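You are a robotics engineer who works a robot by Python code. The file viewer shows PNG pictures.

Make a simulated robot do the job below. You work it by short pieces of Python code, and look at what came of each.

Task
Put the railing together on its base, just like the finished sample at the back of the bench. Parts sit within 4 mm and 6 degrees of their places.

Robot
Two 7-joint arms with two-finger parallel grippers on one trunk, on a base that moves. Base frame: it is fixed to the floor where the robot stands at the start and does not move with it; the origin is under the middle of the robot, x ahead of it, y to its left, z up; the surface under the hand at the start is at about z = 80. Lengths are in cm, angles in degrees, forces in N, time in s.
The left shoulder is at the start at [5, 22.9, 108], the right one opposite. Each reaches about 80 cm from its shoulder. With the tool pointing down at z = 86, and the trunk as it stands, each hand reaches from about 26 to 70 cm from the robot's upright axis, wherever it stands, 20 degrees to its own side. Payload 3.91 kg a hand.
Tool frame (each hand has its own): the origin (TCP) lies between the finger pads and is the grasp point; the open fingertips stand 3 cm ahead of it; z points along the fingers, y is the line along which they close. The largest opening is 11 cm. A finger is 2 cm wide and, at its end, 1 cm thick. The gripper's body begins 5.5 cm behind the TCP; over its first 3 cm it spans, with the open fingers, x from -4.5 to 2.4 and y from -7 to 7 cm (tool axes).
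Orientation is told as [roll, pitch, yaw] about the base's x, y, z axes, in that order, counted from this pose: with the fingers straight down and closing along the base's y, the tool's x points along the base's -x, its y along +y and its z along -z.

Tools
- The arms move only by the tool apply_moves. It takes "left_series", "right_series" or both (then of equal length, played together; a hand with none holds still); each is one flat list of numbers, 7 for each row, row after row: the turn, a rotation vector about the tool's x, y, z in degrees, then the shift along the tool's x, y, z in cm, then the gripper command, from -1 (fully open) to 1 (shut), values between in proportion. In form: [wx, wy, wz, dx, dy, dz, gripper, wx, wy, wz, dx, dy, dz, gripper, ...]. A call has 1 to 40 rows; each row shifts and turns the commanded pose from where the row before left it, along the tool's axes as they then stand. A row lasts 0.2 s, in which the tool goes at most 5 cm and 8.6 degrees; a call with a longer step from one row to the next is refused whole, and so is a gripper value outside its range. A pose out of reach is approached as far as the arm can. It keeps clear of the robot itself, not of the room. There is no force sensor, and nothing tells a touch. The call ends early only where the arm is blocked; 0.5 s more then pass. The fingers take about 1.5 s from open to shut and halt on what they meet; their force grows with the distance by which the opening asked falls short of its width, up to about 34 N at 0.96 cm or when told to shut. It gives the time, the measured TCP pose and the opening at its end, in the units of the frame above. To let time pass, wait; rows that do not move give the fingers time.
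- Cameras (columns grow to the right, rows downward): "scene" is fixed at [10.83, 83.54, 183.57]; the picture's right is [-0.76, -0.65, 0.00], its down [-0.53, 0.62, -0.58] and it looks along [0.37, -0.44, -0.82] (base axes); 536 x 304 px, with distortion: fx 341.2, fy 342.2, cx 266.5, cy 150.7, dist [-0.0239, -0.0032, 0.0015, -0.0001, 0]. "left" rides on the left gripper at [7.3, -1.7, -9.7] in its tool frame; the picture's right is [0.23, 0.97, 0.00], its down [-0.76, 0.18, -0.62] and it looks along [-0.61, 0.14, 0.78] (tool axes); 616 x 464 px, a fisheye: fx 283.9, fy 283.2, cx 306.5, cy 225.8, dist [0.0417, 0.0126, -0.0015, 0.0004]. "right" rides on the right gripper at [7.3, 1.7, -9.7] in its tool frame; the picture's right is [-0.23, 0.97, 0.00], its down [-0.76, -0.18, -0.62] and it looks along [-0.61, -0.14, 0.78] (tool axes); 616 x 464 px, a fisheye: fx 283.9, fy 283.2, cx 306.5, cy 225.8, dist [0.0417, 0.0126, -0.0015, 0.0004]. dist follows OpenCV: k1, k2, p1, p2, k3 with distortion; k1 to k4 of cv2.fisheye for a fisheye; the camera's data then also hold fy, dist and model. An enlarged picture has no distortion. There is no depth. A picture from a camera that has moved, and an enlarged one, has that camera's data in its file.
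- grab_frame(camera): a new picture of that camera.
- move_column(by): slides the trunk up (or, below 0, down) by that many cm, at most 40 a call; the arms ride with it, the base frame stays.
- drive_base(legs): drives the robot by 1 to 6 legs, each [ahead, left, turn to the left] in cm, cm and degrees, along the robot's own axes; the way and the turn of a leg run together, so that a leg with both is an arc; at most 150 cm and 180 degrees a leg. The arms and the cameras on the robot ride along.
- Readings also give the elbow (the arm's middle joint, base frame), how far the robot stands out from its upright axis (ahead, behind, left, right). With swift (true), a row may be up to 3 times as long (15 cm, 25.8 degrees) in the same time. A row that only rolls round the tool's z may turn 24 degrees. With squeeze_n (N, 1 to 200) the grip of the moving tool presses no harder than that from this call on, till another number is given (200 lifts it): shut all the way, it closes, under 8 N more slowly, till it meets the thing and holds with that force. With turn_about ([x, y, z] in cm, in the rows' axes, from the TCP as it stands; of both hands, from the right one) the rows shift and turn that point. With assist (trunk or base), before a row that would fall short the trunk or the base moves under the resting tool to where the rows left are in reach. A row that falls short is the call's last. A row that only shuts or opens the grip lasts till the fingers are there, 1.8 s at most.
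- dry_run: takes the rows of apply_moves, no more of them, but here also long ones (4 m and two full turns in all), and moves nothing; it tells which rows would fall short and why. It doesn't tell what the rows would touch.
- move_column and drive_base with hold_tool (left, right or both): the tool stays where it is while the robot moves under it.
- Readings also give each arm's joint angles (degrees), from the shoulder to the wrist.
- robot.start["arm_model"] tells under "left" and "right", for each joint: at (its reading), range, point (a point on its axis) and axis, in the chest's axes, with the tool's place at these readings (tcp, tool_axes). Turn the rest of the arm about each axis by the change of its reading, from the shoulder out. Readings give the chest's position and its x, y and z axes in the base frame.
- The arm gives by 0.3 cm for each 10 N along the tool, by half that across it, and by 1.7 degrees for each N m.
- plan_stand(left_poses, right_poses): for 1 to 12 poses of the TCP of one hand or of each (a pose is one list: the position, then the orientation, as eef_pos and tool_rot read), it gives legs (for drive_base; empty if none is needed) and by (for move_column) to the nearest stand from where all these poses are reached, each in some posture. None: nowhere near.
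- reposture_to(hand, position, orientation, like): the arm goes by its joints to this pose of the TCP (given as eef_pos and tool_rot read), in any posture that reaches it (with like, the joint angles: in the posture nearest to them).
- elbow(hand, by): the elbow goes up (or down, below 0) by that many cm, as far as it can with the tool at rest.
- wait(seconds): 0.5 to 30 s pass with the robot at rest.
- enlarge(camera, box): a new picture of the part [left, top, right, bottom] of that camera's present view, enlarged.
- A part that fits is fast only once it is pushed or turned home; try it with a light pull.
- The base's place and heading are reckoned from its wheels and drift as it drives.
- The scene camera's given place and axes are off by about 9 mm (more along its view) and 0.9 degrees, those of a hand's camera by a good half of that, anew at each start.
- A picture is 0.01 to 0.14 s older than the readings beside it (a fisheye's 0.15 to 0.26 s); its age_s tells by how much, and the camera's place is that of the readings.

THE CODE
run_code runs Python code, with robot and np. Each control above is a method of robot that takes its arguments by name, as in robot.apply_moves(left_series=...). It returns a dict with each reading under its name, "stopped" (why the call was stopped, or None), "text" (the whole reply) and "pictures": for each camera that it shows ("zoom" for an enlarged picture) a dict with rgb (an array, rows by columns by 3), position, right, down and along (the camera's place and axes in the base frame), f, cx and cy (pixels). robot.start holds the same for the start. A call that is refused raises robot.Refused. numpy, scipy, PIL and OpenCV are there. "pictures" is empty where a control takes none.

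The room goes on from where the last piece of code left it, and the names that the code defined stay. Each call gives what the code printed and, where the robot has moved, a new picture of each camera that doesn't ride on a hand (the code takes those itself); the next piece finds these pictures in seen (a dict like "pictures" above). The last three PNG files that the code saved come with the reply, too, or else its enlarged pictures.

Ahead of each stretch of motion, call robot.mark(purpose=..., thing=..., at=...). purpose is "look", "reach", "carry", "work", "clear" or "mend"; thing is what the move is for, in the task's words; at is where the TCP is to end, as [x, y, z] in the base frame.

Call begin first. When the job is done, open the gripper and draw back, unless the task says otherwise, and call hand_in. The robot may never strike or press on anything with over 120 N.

Request:
begin()

```text
The code runs in /workdir/runs/start0.
time: 0.0
left_eef_pos: [25.73, 32.75, 112.73]
left_tool_rot: [-0.1, 0.0, 0.0]
left_gripper_width: 11.0
left_joint angles: [16.8, 119.8, 19.9, 121.9, -44.4, 102.6, -141.9]
left_elbow: [2.18, 49.79, 123.81]
right_eef_pos: [41.37, 4.7, 111.72]
right_tool_rot: [0.0, 0.0, 0.0]
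right_gripper_width: 11.0
right_joint angles: [110.0, 2.1, -73.3, 74.7, -74.1, 111.2, -101.4]
right_elbow: [34.16, -22.13, 119.17]
trunk travel left (down, up): [-30.0, 20.3]
robot x, y, heading: [-0.09, 0.17, 0.0]
stands out: [45.9, 29.5, 56.9, 29.5]
chest position: [0.04, 0.06, 108.09]
chest axes: [[1.0, 0.0, 0.0], [0.0, 1.0, 0.0], [0.0, 0.0, 1.0]]
at 0 s; pictures: scene
```

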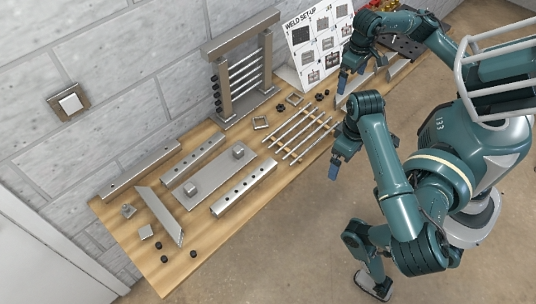

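```python
from PIL import Image
import json
print(robot.start.keys())
for k,v in robot.start.items():
    if k not in('pictures','text'): print(k,v)
print(robot.start['text'])
def save(p,name,scale=1):
    im=Image.fromarray(p['rgb'])
    if scale!=1: im=im.resize((int(im.width*scale),int(im.height*scale)),Image.LANCZOS)
    im.save(name)
s=robot.start['pictures']['scene']
print({k:v for k,v in s.items() if k!='rgb'})
z=robot.enlarge(camera='scene',box=[80,100,300,300])
print(z['text'])
print({k:(v if k!='rgb' else v.shape) for k,v in z['pictures']['zoom'].items()})
save(z['pictures']['zoom'],'a.png')
l=robot.grab_frame(camera='left');r=robot.grab_frame(camera='right')
save(l['pictures']['left'],'l.png',1.5);save(r['pictures']['right'],'r.png',1.5)
print({k:(v if k!='rgb' else v.shape) for k,v in l['pictures']['left'].items()})
```

```text
dict_keys(['stopped', 'text', 'time', 'left_eef_pos', 'left_tool_rot', 'left_gripper_width', 'left_joint angles', 'left_elbow', 'right_eef_pos', 'right_tool_rot', 'right_gripper_width', 'right_joint angles', 'right_elbow', 'trunk travel left (down, up)', 'robot x, y, heading', 'stands out', 'chest position', 'chest axes', 'pictures', 'arm_model'])
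stopped None
time 0.0
left_eef_pos [25.73, 32.75, 112.73]
left_tool_rot [-0.1, 0.0, 0.0]
left_gripper_width 11.0
left_joint angles [16.8, 119.8, 19.9, 121.9, -44.4, 102.6, -141.9]
left_elbow [2.18, 49.79, 123.81]
right_eef_pos [41.37, 4.7, 111.72]
right_tool_rot [0.0, 0.0, 0.0]
right_gripper_width 11.0
right_joint angles [110.0, 2.1, -73.3, 74.7, -74.1, 111.2, -101.4]
right_elbow [34.16, -22.13, 119.17]
trunk travel left (down, up) [-30.0, 20.3]
robot x, y, heading [-0.09, 0.17, 0.0]
stands out [45.9, 29.5, 56.9, 29.5]
chest position [0.04, 0.06, 108.09]
chest axes [[1.0, 0.0, 0.0], [0.0, 1.0, 0.0], [0.0, 0.0, 1.0]]
arm_model {'left': {'at': [16.79, 119.84, 19.89, 121.92, -44.39, 102.62, -141.89], 'range': [[-66.0, 170.0], [-23.0, 147.0], [-147.0, 147.0], [2.0, 144.0], [-164.0, 164.0], [-115.0, 115.0], [-172.0, 172.0]], 'point': [[5.0, 16.46, 0.0], [5.0, 22.9, 0.0], [3.66, 30.97, 4.43], [2.17, 49.45, 15.88], [10.16, 44.96, 19.37], [25.83, 32.68, 23.83], [25.83, 32.68, 18.33]], 'axis': [[0.0, -1.0, 0.0], [0.9574, 0.0, 0.2889], [0.1437, -0.8674, -0.4764], [0.5613, 0.4679, -0.6826], [-0.7678, 0.6023, -0.2185], [0.6172, 0.7868, 0.0], [-0.0001, 0.0001, 1.0]], 'slides': [False, False, False, False, False, False, False], 'tcp': [25.83, 32.68, 4.83], 'tool_axes': [[-1.0, -0.0001, -0.0001], [-0.0001, 1.0, -0.0001], [0.0001, -0.0001, -1.0]]}, 'right': {'at': [110.04, 2.13, -73.28, 74.67, -74.13, 111.24, -101.45], 'range': [[-66.0, 170.0], [-23.0, 147.0], [-147.0, 147.0], [2.0, 144.0], [-164.0, 164.0], [-115.0, 115.0], [-172.0, 172.0]], 'point': [[5.0, -16.46, 0.0], [5.0, -22.9, 0.0], [13.73, -23.25, 3.19], [33.97, -22.14, 11.18], [37.6, -13.95, 15.18], [41.38, 4.68, 22.58], [41.38, 4.68, 17.08]], 'axis': [[0.0, -1.0, 0.0], [0.3427, 0.0, -0.9394], [0.9388, -0.0371, 0.3425], [-0.3383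, -0.2875, 0.896], [0.1854, 0.9132, 0.363], [-0.9799, 0.1993, -0.0009], [0.001, 0.0005, -1.0]], 'slides': [False, False, False, False, False, False, False], 'tcp': [41.4, 4.69, 3.58], 'tool_axes': [[-1.0, 0.0009, -0.001], [0.0009, 1.0, 0.0005], [0.001, 0.0005, -1.0]]}}
time: 0.0
left_eef_pos: [25.73, 32.75, 112.73]
left_tool_rot: [-0.1, 0.0, 0.0]
left_gripper_width: 11.0
left_joint angles: [16.8, 119.8, 19.9, 121.9, -44.4, 102.6, -141.9]
left_elbow: [2.18, 49.79, 123.81]
right_eef_pos: [41.37, 4.7, 111.72]
right_tool_rot: [0.0, 0.0, 0.0]
right_gripper_width: 11.0
right_joint angles: [110.0, 2.1, -73.3, 74.7, -74.1, 111.2, -101.4]
right_elbow: [34.16, -22.13, 119.17]
trunk travel left (down, up): [-30.0, 20.3]
robot x, y, heading: [-0.09, 0.17, 0.0]
stands out: [45.9, 29.5, 56.9, 29.5]
chest position: [0.04, 0.06, 108.09]
chest axes: [[1.0, 0.0, 0.0], [0.0, 1.0, 0.0], [0.0, 0.0, 1.0]]
{'position': array([ 10.83,  83.54, 183.57]), 'right': array([-0.7602, -0.6497,  0.    ]), 'down': array([-0.5312,  0.6215, -0.5758]), 'along': array([ 0.3741, -0.4377, -0.8176]), 'f': 341.2, 'cx': 266.5, 'cy': 150.7, 'fy': 342.2, 'dist': array([-0.0239, -0.0032,  0.0015, -0.0001,  0.    ]), 'model': 'radial', 'age_s': 0.031}
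1.52 times; it has an f, cx and cy of its own
{'position': array([ 10.83,  83.54, 183.57]), 'right': array([-0.7602, -0.6497,  0.    ]), 'down': array([-0.5312,  0.6215, -0.5758]), 'along': array([ 0.3741, -0.4377, -0.8176]), 'f': 518.9, 'cx': 385.7, 'cy': 77.7, 'age_s': 0.031, 'rgb': (306, 536, 3)}
{'position': array([ 18.56,  30.86, 122.51]), 'right': array([-2.281e-01,  9.736e-01, -2.000e-04]), 'down': array([0.7623, 0.1787, 0.622 ]), 'along': array([ 0.6057,  0.1418, -0.783 ]), 'f': 283.9, 'cx': 306.5, 'cy': 225.8, 'fy': 283.2, 'dist': array([ 0.0417,  0.0126, -0.0015,  0.0004]), 'model': 'fisheye', 'age_s': 0.214, 'rgb': (464, 616, 3)}
at 0 s; pictures: a.png, l.png, r.png
```

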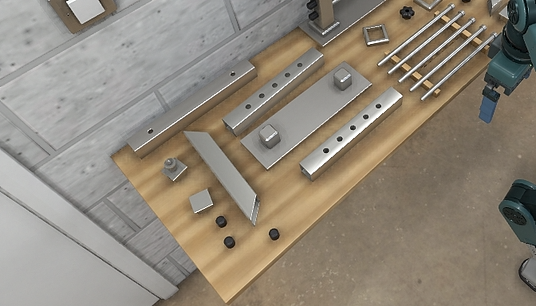

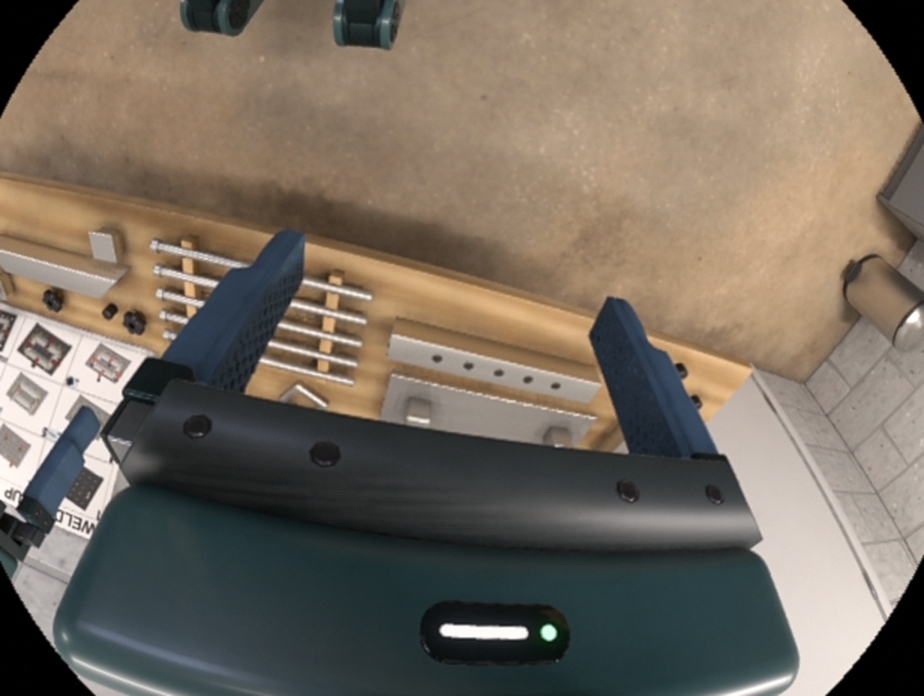

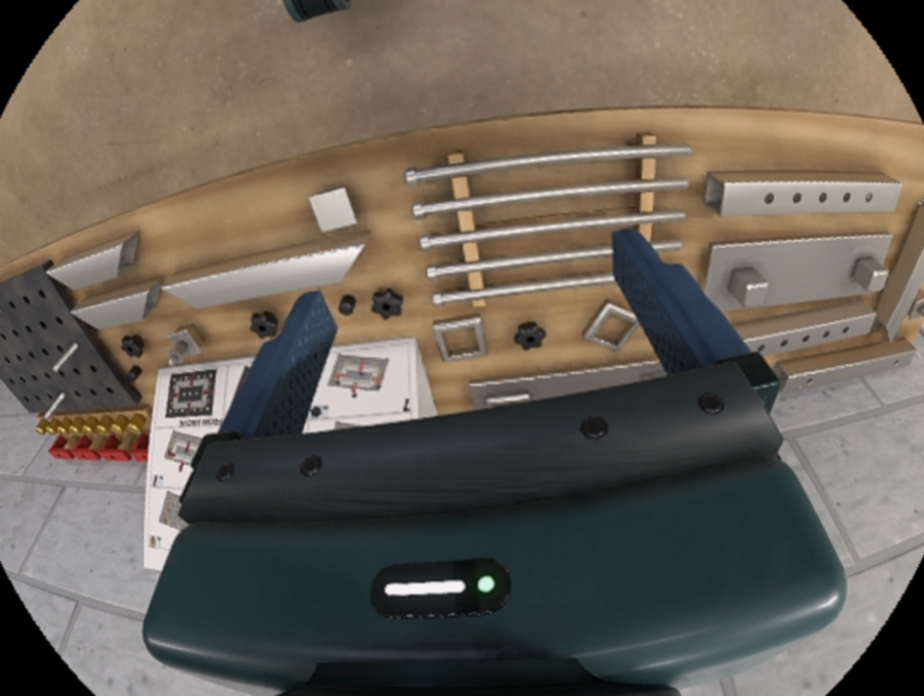

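```python
def zoom(cam,box,name,scale=2):
    z=robot.enlarge(camera=cam,box=box)
    p=z['pictures']['zoom']
    save(p,name,scale)
    return p
zs1=zoom('scene',[185,5,305,135],'a.png',3)
zs2=zoom('scene',[195,65,285,125],'b.png',2.5)
zs3=zoom('scene',[195,5,295,75],'c.png',2.5)
print(zs1['rgb'].shape,zs2['rgb'].shape)
```

```text
(306, 536, 3) (306, 536, 3)
at 0 s; pictures: a.png, b.png, c.png
```

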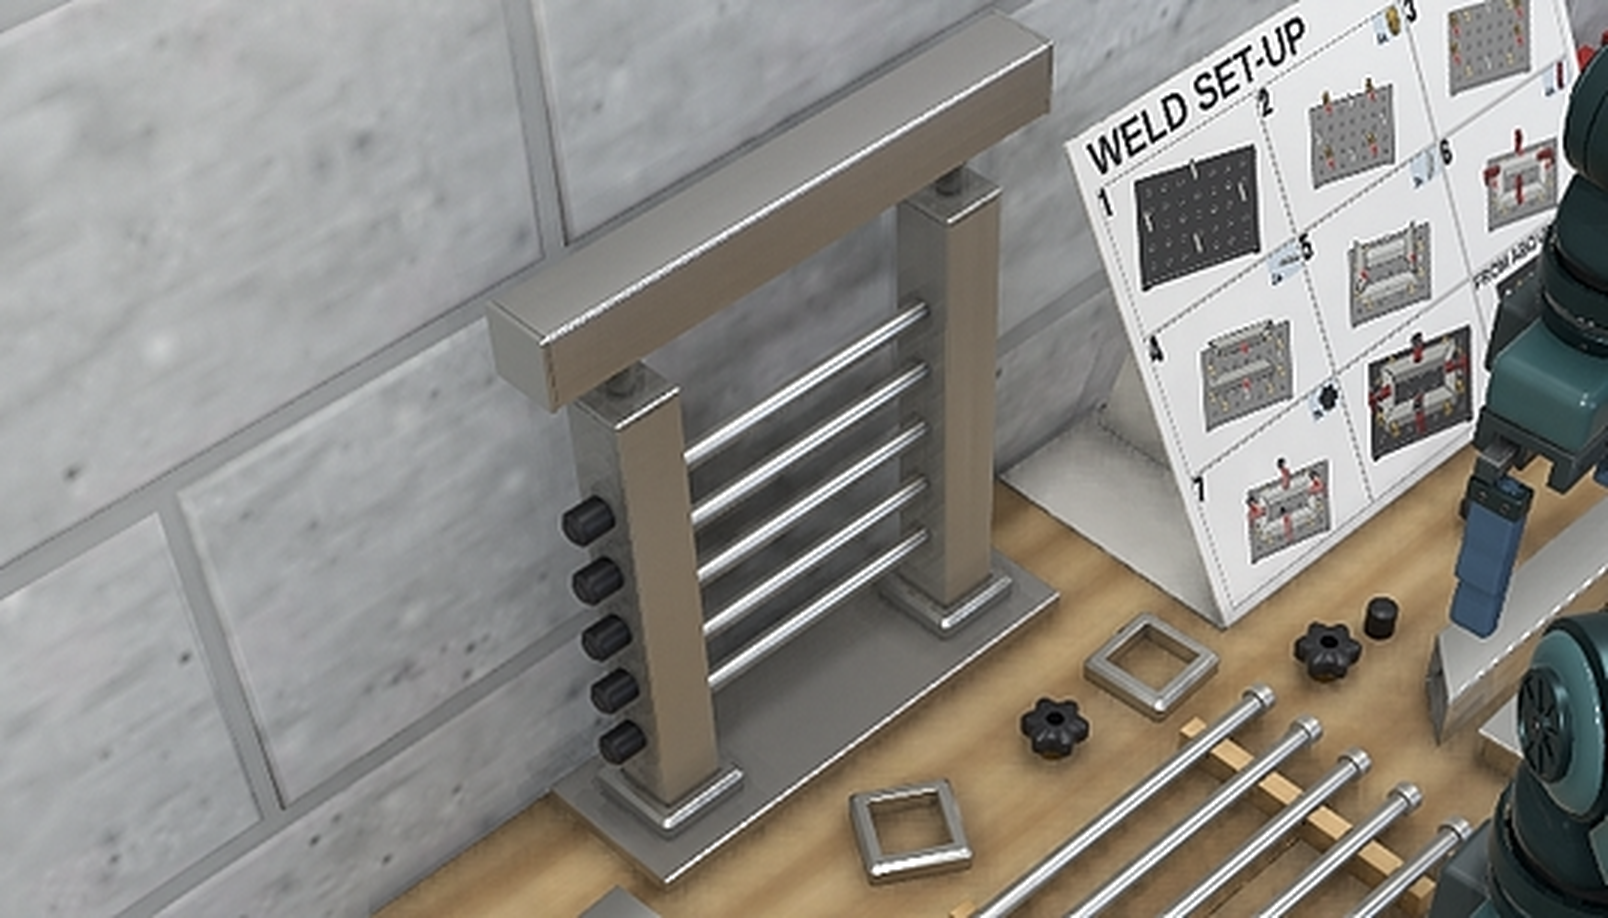

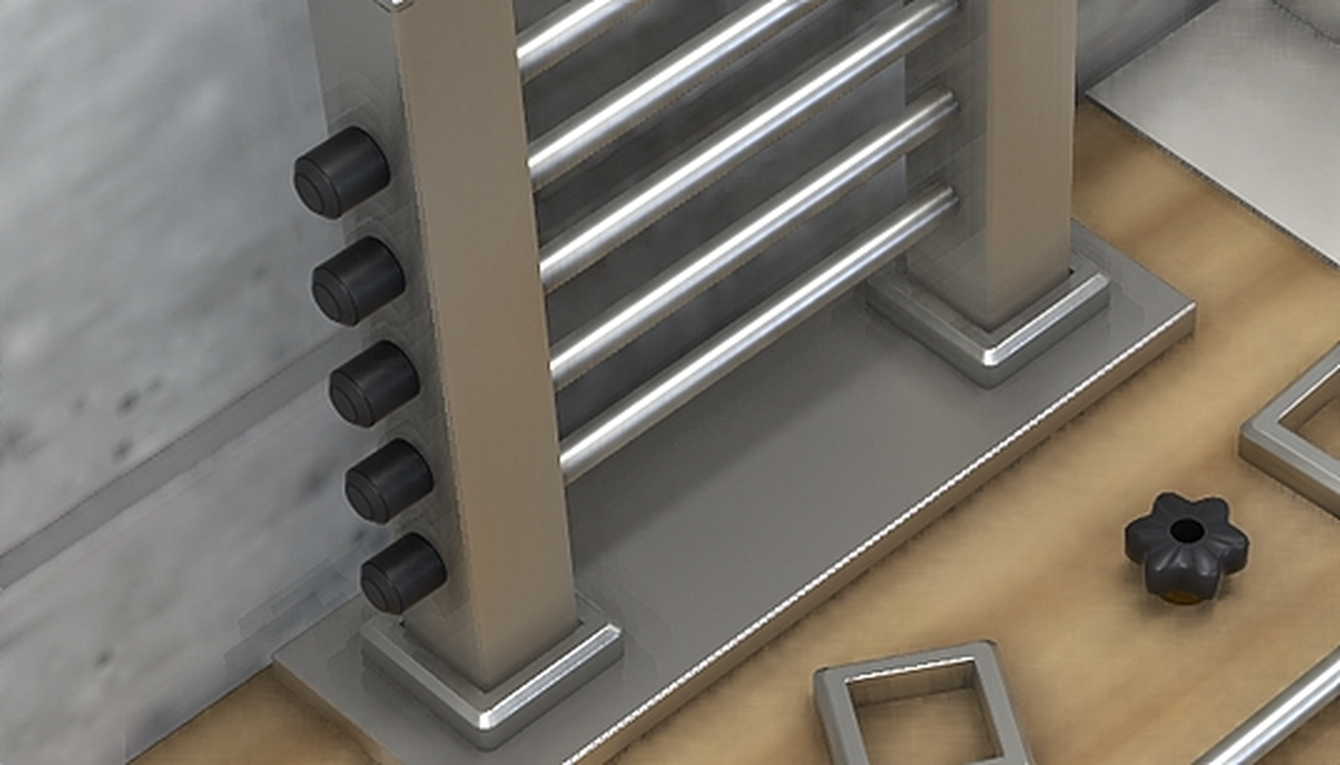

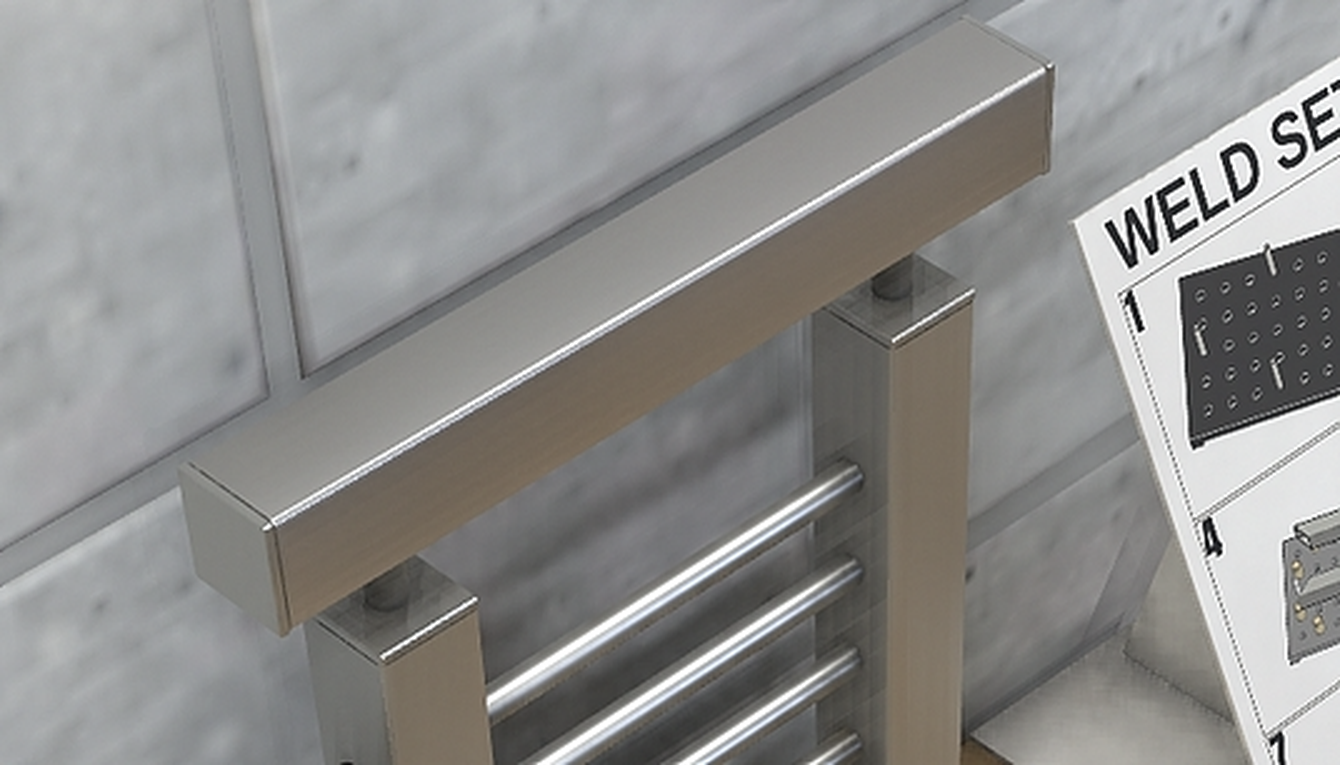

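```python
z1=zoom('scene',[105,190,210,275],'a.png',2.5)
z2=zoom('scene',[90,125,230,215],'b.png',2.5)
z3=zoom('scene',[170,135,285,225],'c.png',2.5)
```

```text
at 0 s; pictures: a.png, b.png, c.png
```

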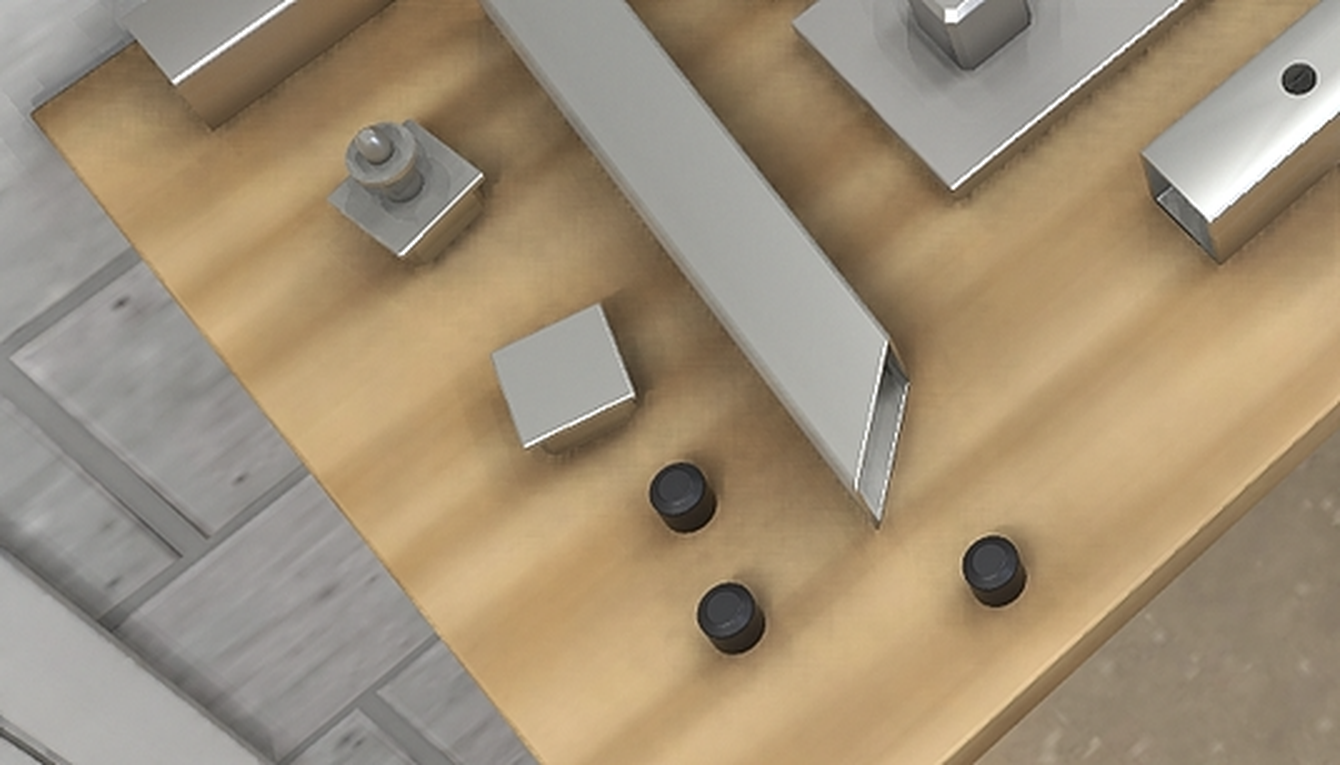

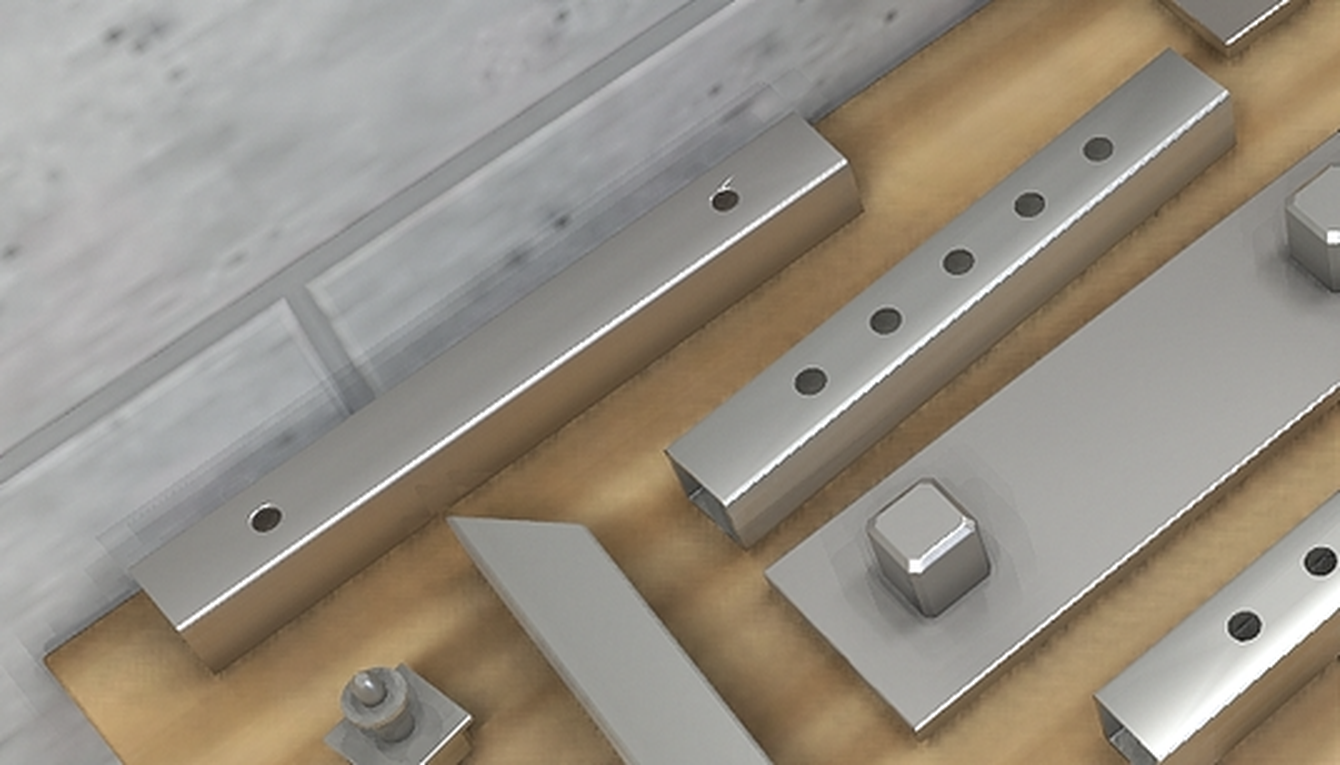

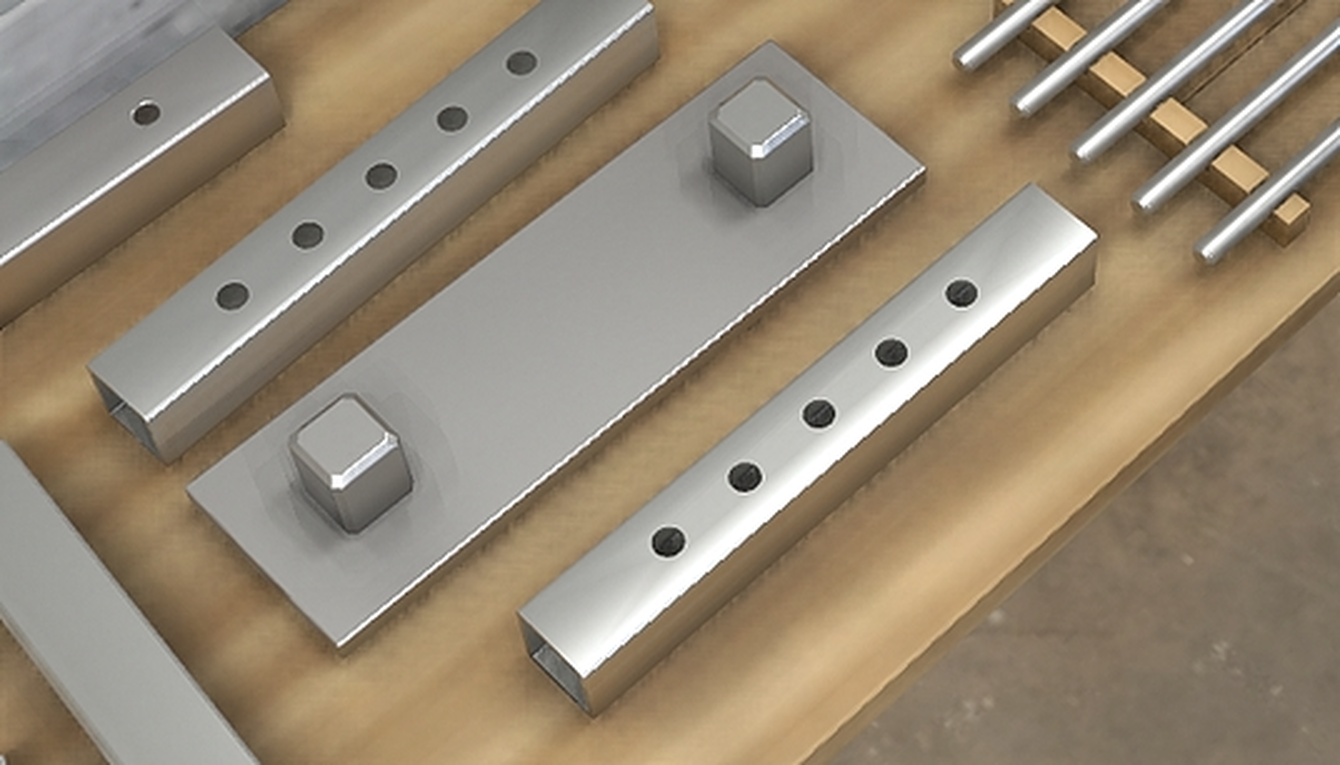

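```python
z4=zoom('scene',[245,85,345,170],'a.png',2.5)
z5=zoom('right',[20,110,290,290],'b.png',2.3)
z6=zoom('scene',[320,0,440,110],'c.png',2.5)
```

```text
at 0 s; pictures: a.png, b.png, c.png
```

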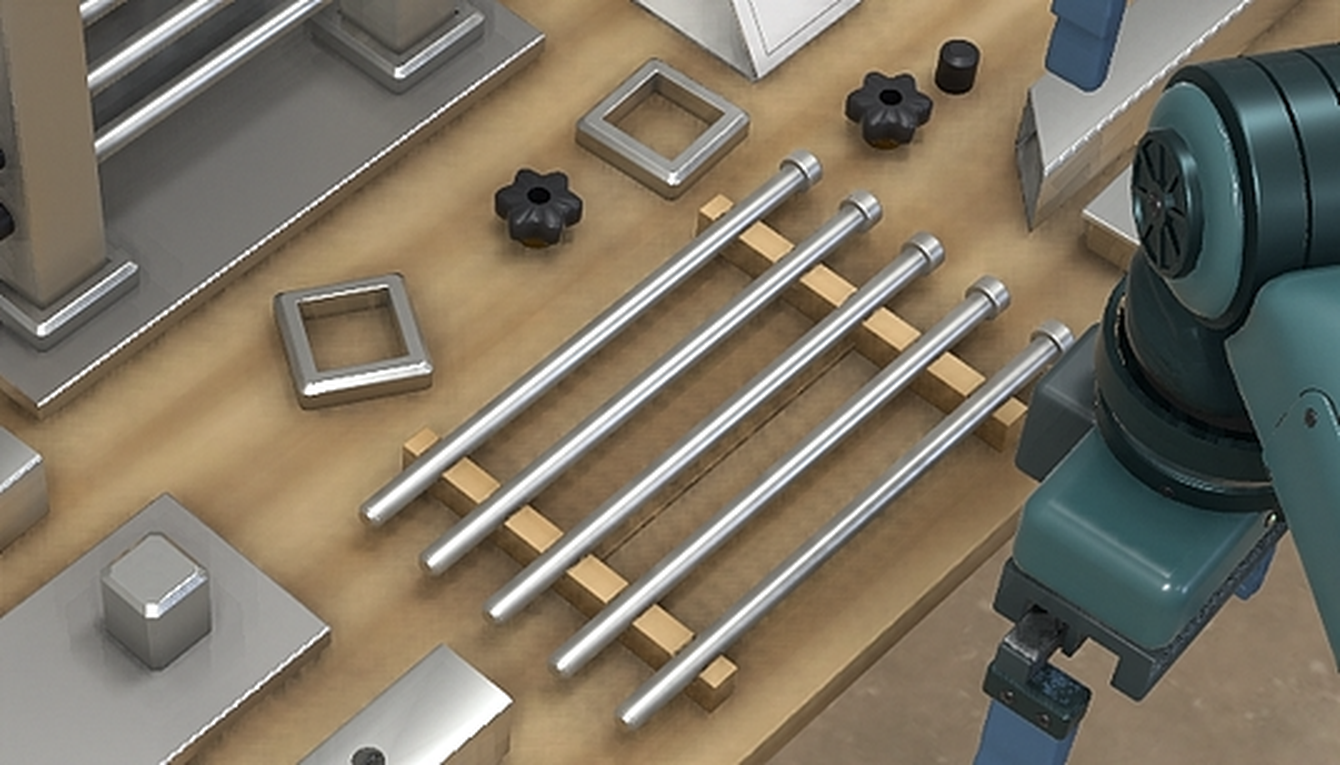

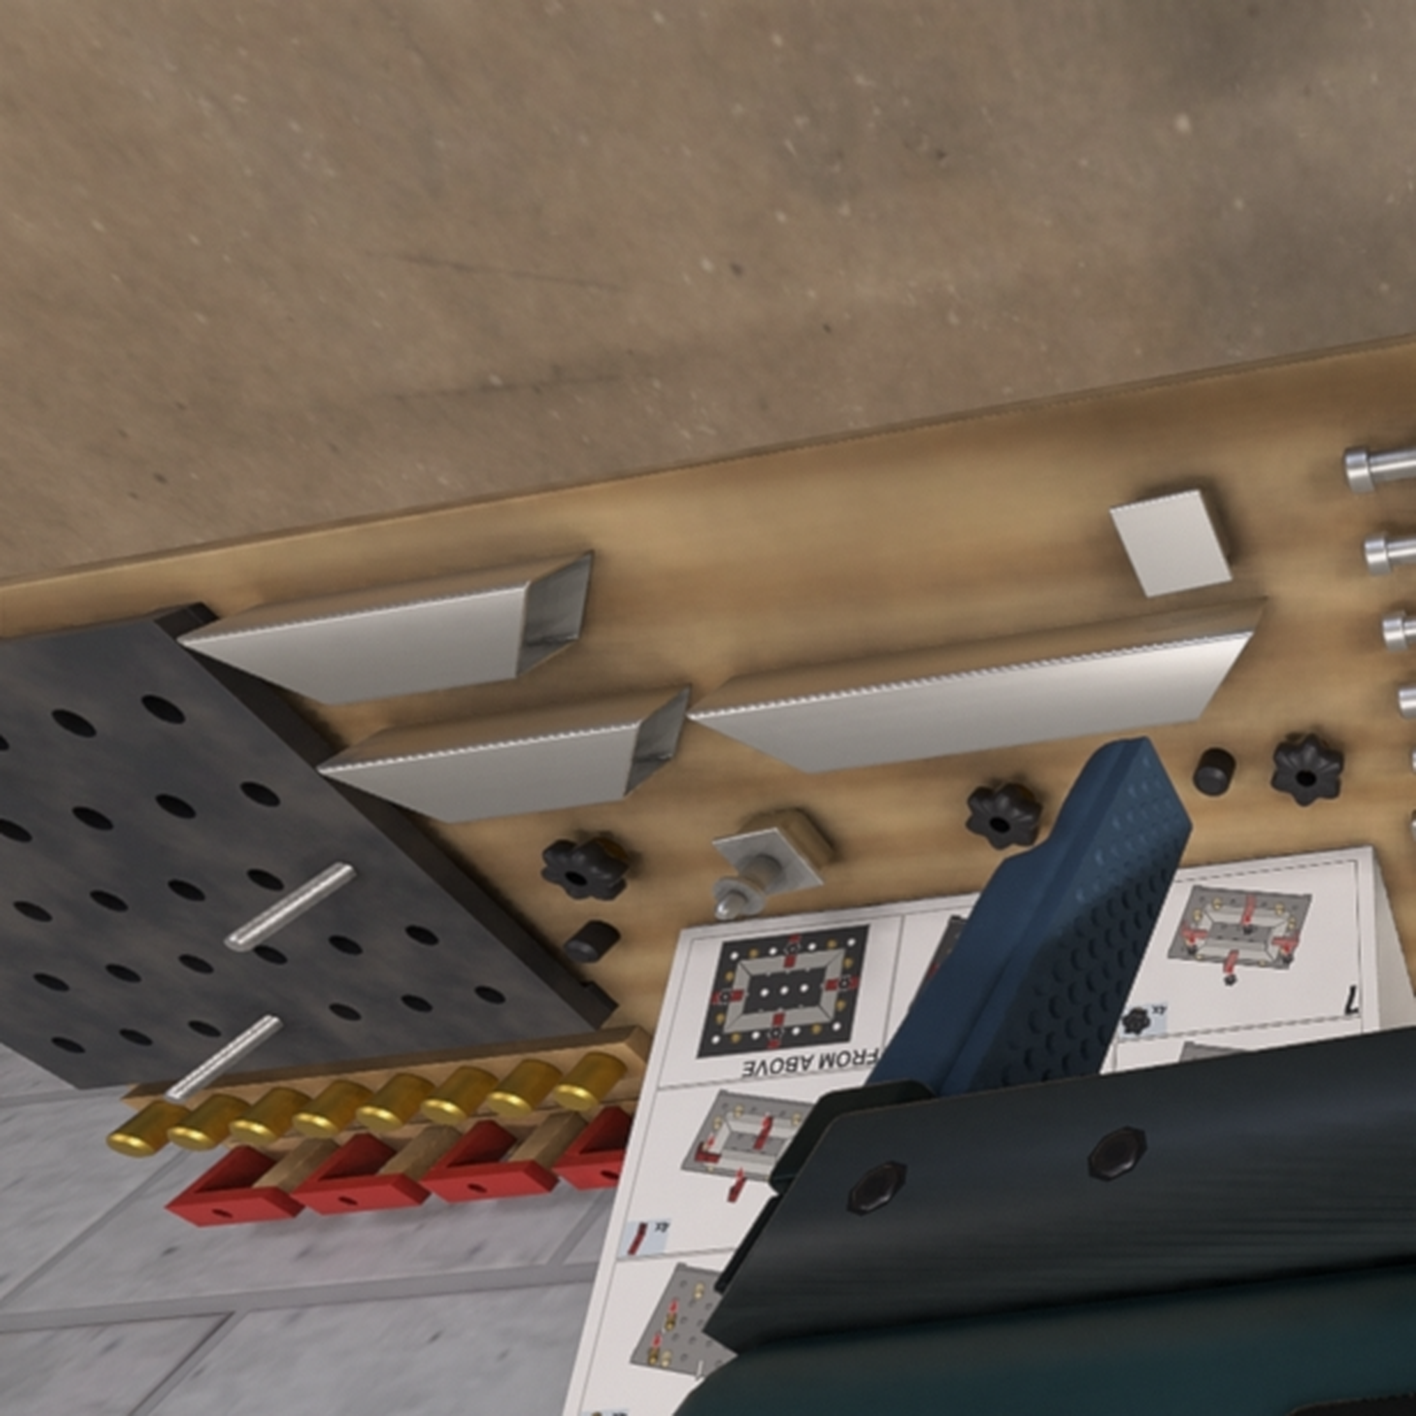

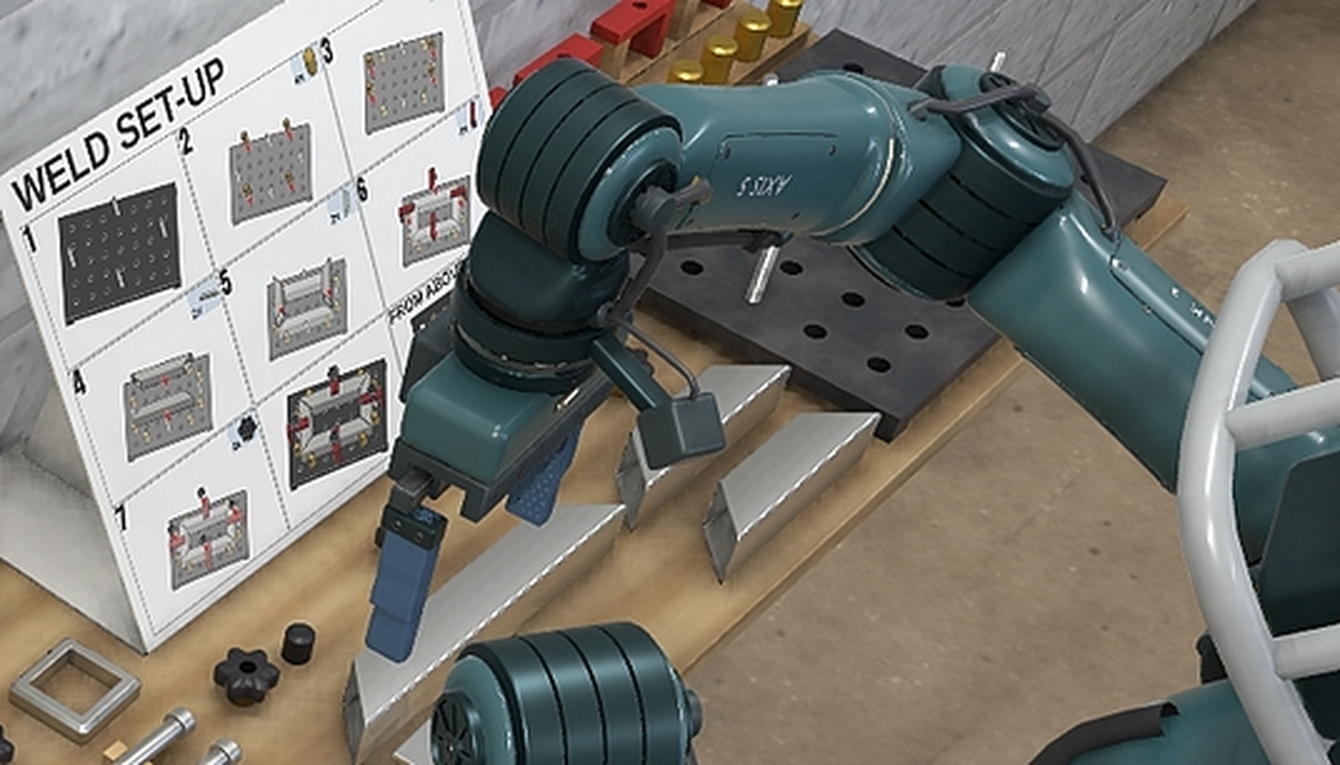

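```python
import cv2
from scipy.spatial.transform import Rotation as Rot
np.set_printoptions(precision=2,suppress=True,linewidth=150)
def ray(p,u,v,scale=1):
    u=(u+0.5)/scale-0.5; v=(v+0.5)/scale-0.5
    if p.get('model')=='fisheye':
        K=np.array([[p['f'],0,p['cx']],[0,p['fy'],p['cy']],[0,0,1]])
        xd=(u-p['cx'])/p['f'];yd=(v-p['cy'])/p['fy'];td=np.hypot(xd,yd);t=td;k=p['dist']
        for _ in range(20): t=td/(1+k[0]*t**2+k[1]*t**4+k[2]*t**6+k[3]*t**8)
        d=np.array([np.sin(t)*xd/max(td,1e-9),np.sin(t)*yd/max(td,1e-9),np.cos(t)])
    elif p.get('model')=='radial':
        K=np.array([[p['f'],0,p['cx']],[0,p['fy'],p['cy']],[0,0,1]])
        x,y=cv2.undistortPoints(np.array([[[u,v]]],float),K,np.array(p['dist']))[0,0]; d=np.array([x,y,1])
    else:
        d=np.array([(u-p['cx'])/p['f'],(v-p['cy'])/p.get('fy',p['f']),1])
    w=d[0]*np.array(p['right'])+d[1]*np.array(p['down'])+d[2]*np.array(p['along'])
    return np.array(p['position']),w/np.linalg.norm(w)
def onz(p,u,v,z,scale=1):
    o,d=ray(p,u,v,scale); return o+d*(z-o[2])/d[2]
def onplane(p,u,v,ax,val,scale=1):
    o,d=ray(p,u,v,scale); return o+d*(val-o[ax])/d[ax]
def tri(rays):
    A=np.zeros((3,3));b=np.zeros(3)
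    for o,d in rays:
        M=np.eye(3)-np.outer(d,d);A+=M;b+=M@o
    X=np.linalg.solve(A,b)
    return X,[np.linalg.norm(np.cross(X-o,d)) for o,d in rays]
def proj(p,X,scale=1):
    X=np.atleast_2d(X)-np.array(p['position'])
    c=np.stack([X@np.array(p['right']),X@np.array(p['down']),X@np.array(p['along'])],1)
    if p.get('model')=='fisheye':
        r=np.hypot(c[:,0],c[:,1]);t=np.arctan2(r,c[:,2]);k=p['dist'];td=t*(1+k[0]*t**2+k[1]*t**4+k[2]*t**6+k[3]*t**8)
        uv=np.stack([p['cx']+p['f']*td*c[:,0]/np.maximum(r,1e-9),p['cy']+p['fy']*td*c[:,1]/np.maximum(r,1e-9)],1)
    elif p.get('model')=='radial':
        K=np.array([[p['f'],0,p['cx']],[0,p['fy'],p['cy']],[0,0,1]])
        uv=cv2.projectPoints(c,np.zeros(3),np.zeros(3),K,np.array(p['dist']))[0][:,0]
    else:
        uv=np.stack([p['cx']+p['f']*c[:,0]/c[:,2],p['cy']+p.get('fy',p['f'])*c[:,1]/c[:,2]],1)
    return (uv+0.5)*scale-0.5
S=2.5
print('base corners',[onz(z3,u,v,81,S) for u,v in[(188,490),(339,645),(925,168),(770,40)]])
print('stub tops',[onz(z3,u,v,84.5,S) for u,v in[(343,436),(759,113)]])
print('stub1 bottom',[onz(z3,u,v,81,S) for u,v in[(352,533),(412,483)]])
print('post A',[onz(z3,u,v,84,S) for u,v in[(518,613),(584,677),(1097,235),(1031,183)]],onz(z3,594,716,80,S))
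print('holes A',[onz(z3,u,v,84,S) for u,v in[(668,541),(744,476),(818,413),(891,352),(961,293)]])
print('post B',[onz(z2,u,v,84,S) for u,v in[(665,452),(727,506),(1230,93),(1170,48)]],onz(z2,745,548,80,S))
print('holes B',[onz(z2,u,v,84,S) for u,v in[(810,381),(885,320),(958,261),(1029,204),(1098,148)]])
print('rail',[onz(z2,u,v,84,S) for u,v in[(130,570),(181,631),(847,160),(795,111),(265,518),(724,199)]],onz(z2,217,674,80,S))
print('caps',[onz(z1,u,v,82,S) for u,v in[(678,487),(726,609),(992,561)]],onz(z4,958,54,82,S))
print('endcap',[onz(z1,u,v,82,S) for u,v in[(491,355),(525,447),(635,396),(600,304)]])
print('saddle',[onz(z1,u,v,82.5,S) for u,v in[(329,198),(401,256),(484,175),(412,120)]])
print('bar tips',[onz(z4,u,v,82,S) for u,v in[(368,517),(428,565),(493,614),(558,667),(627,718)]])
print('bar heads',[onz(z4,u,v,82,S) for u,v in[(805,165),(866,207),(927,249),(993,293),(1056,336)]])
print('collar',[onz(z4,u,v,81,S) for u,v in[(275,292),(302,392),(433,370),(402,273)]],[onz(z4,u,v,81,S) for u,v in[(577,122),(670,184),(750,117),(655,58)]])
print('table',[onz(z1,u,v,80,S) for u,v in[(33,113),(543,762),(940,762),(1338,405)]])
print('sample base',[onz(zs1,u,v,81,3) for u,v in[(555,788),(666,882),(1058,595)]])
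S=2.3
print('R endcap',[onz(z5,u,v,82,S) for u,v in[(1111,509),(1199,490),(1230,579),(1146,597)]])
print('R saddle',[onz(z5,u,v,82.5,S) for u,v in[(713,843),(777,825),(823,881)]])
print('R caps',[onz(z5,u,v,82,S) for u,v in[(1210,778),(583,946)]])
print('R knobs',[onz(z5,u,v,82.5,S) for u,v in[(1305,776),(1000,823),(577,877)]])
print('R tubes',[onz(z5,u,v,84,S) for u,v in[(1253,630),(1198,719),(690,716),(805,772),(638,724),(625,797),(320,770),(445,822)]])
print('R sign',[onz(z5,u,v,80,S) for u,v in[(1372,848),(682,928)]])
print('R heads',[onz(z5,u,v,82,S) for u,v in[(1350,470),(1370,555),(1388,632)]])
print('R plate',[onz(z5,u,v,82,S) for u,v in[(155,618),(598,1028)]])
```

```text
base corners [array([71.17, 62.84, 81.  ]), array([61.58, 63.47, 81.  ]), array([59.17, 32.16, 81.  ]), array([68.92, 31.46, 81.  ])]
stub tops [array([66.36, 58.09, 84.5 ]), array([64.66, 36.34, 84.5 ])]
stub1 bottom [array([64.79, 59.9 , 81.  ]), array([64.63, 56.84, 81.  ])]
post A [array([55.96, 58.8 , 84.  ]), array([52.23, 59.03, 84.  ]), array([50.2 , 31.58, 84.  ]), array([53.92, 31.37, 84.  ])] [52.45 58.93 80.  ]
holes A [array([53.79, 52.98, 84.  ]), array([53.51, 49.06, 84.  ]), array([53.23, 45.15, 84.  ]), array([52.9 , 41.21, 84.  ]), array([52.6 , 37.31, 84.  ])]
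post B [array([76.73, 62.48, 84.  ]), array([72.93, 62.47, 84.  ]), array([72.29, 34.93, 84.  ]), array([76.05, 34.86, 84.  ])] [73.35 62.42 80.  ]
holes B [array([74.88, 56.52, 84.  ]), array([74.8 , 52.57, 84.  ]), array([74.7 , 48.62, 84.  ]), array([74.59, 44.69, 84.  ]), array([74.5 , 40.73, 84.  ])]
rail [array([88.33, 79.38, 84.  ]), array([84.56, 79.61, 84.  ]), array([82.2 , 48.15, 84.  ]), array([85.91, 47.86, 84.  ]), array([86.3 , 74.61, 84.  ]), array([84.6, 52.9, 84. ])] [84.82 79.63 80.  ]
caps [array([59.85, 77.28, 82.  ]), array([55.35, 78.91, 82.  ]), array([49.81, 72.05, 82.  ])] [ 57.95 -10.27  82.  ]
endcap [array([68.57, 78.49, 82.  ]), array([64.97, 79.79, 82.  ]), array([63.55, 76.17, 82.  ]), array([67.19, 74.82, 82.  ])]
saddle [array([77.56, 78.63, 82.5 ]), array([73.74, 78.31, 82.5 ]), array([74.06, 74.46, 82.5 ]), array([77.86, 74.81, 82.5 ])]
bar tips [array([61.19, 27.45, 82.  ]), array([57.75, 27.69, 82.  ]), array([54.19, 27.84, 82.  ]), array([50.59, 28.14, 82.  ]), array([47.01, 28.25, 82.  ])]
bar heads [array([59.19, -0.08, 82.  ]), array([55.64,  0.2 , 82.  ]), array([52.16,  0.48, 82.  ]), array([48.52,  0.7 , 82.  ]), array([45.09,  0.96, 82.  ])]
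collar [array([72.84, 20.28, 81.  ]), array([68.2 , 23.71, 81.  ]), array([64.73, 19.14, 81.  ]), array([69.32, 15.83, 81.  ])] [array([69.18,  3.72, 81.  ]), array([63.6 ,  3.98, 81.  ]), array([63.35, -1.68, 81.  ]), array([68.97, -1.82, 81.  ])]
table [array([90.56, 83.65, 80.  ]), array([56.86, 86.02, 80.  ]), array([46.89, 77.5 , 80.  ]), array([45.43, 60.09, 80.  ])]
sample base [array([85.8, 30.7, 81. ]), array([76.28, 31.48, 81.  ]), array([73.87,  0.46, 81.  ])]
R endcap [array([ 43.93, -11.11,  82.  ]), array([44.04, -7.28, 82.  ]), array([47.86, -7.5 , 82.  ]), array([ 47.79, -11.38,  82.  ])]
R saddle [array([ 54.98, -38.87,  82.5 ]), array([ 54.72, -34.86,  82.5 ]), array([ 58.55, -34.98,  82.5 ])]
R caps [array([ 57.34, -12.42,  82.  ]), array([ 60.04, -52.08,  82.  ])]
R knobs [array([57.99, -7.59, 82.5 ]), array([ 57.2, -23.7,  82.5]), array([ 55.32, -47.57,  82.5 ])]
R tubes [array([49.49, -6.7 , 84.  ]), array([ 53.02, -10.72,  84.  ]), array([ 47.67, -32.95,  84.  ]), array([ 51.5 , -29.89,  84.  ]), array([ 47.49, -35.55,  84.  ]), array([ 50.8 , -39.24,  84.  ]), array([ 46.22, -51.98,  84.  ]), array([ 50.07, -48.97,  84.  ])]
R sign [array([64.94, -6.48, 80.  ]), array([ 61.44, -48.15,  80.  ])]
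R heads [array([44.68, -1.07, 82.  ]), array([48.21, -1.32, 82.  ]), array([51.78, -1.57, 82.  ])]
R plate [array([ 38.74, -54.45,  82.  ]), array([ 66.21, -56.8 ,  82.  ])]
at 0 s; pictures: none, as the robot has not moved
```

```python
import os
print(os.cpu_count())
z7=zoom('right',[450,90,616,270],'a.png',2.2)
z8=zoom('right',[260,80,470,250],'b.png',2.2)
z9=zoom('left',[240,180,420,320],'c.png',2.2)
print({k:(v if k!='rgb' else v.shape) for k,v in z7.items()})
```

```text
2
{'position': array([ 34.1 ,   6.42, 121.38]), 'right': array([0.23, 0.97, 0.  ]), 'down': array([ 0.76, -0.18,  0.62]), 'along': array([ 0.61, -0.14, -0.78]), 'f': 469.8, 'cx': -258.8, 'cy': 443.4, 'age_s': 0.221, 'rgb': (616, 616, 3)}
at 0 s; pictures: a.png, b.png, c.png
```

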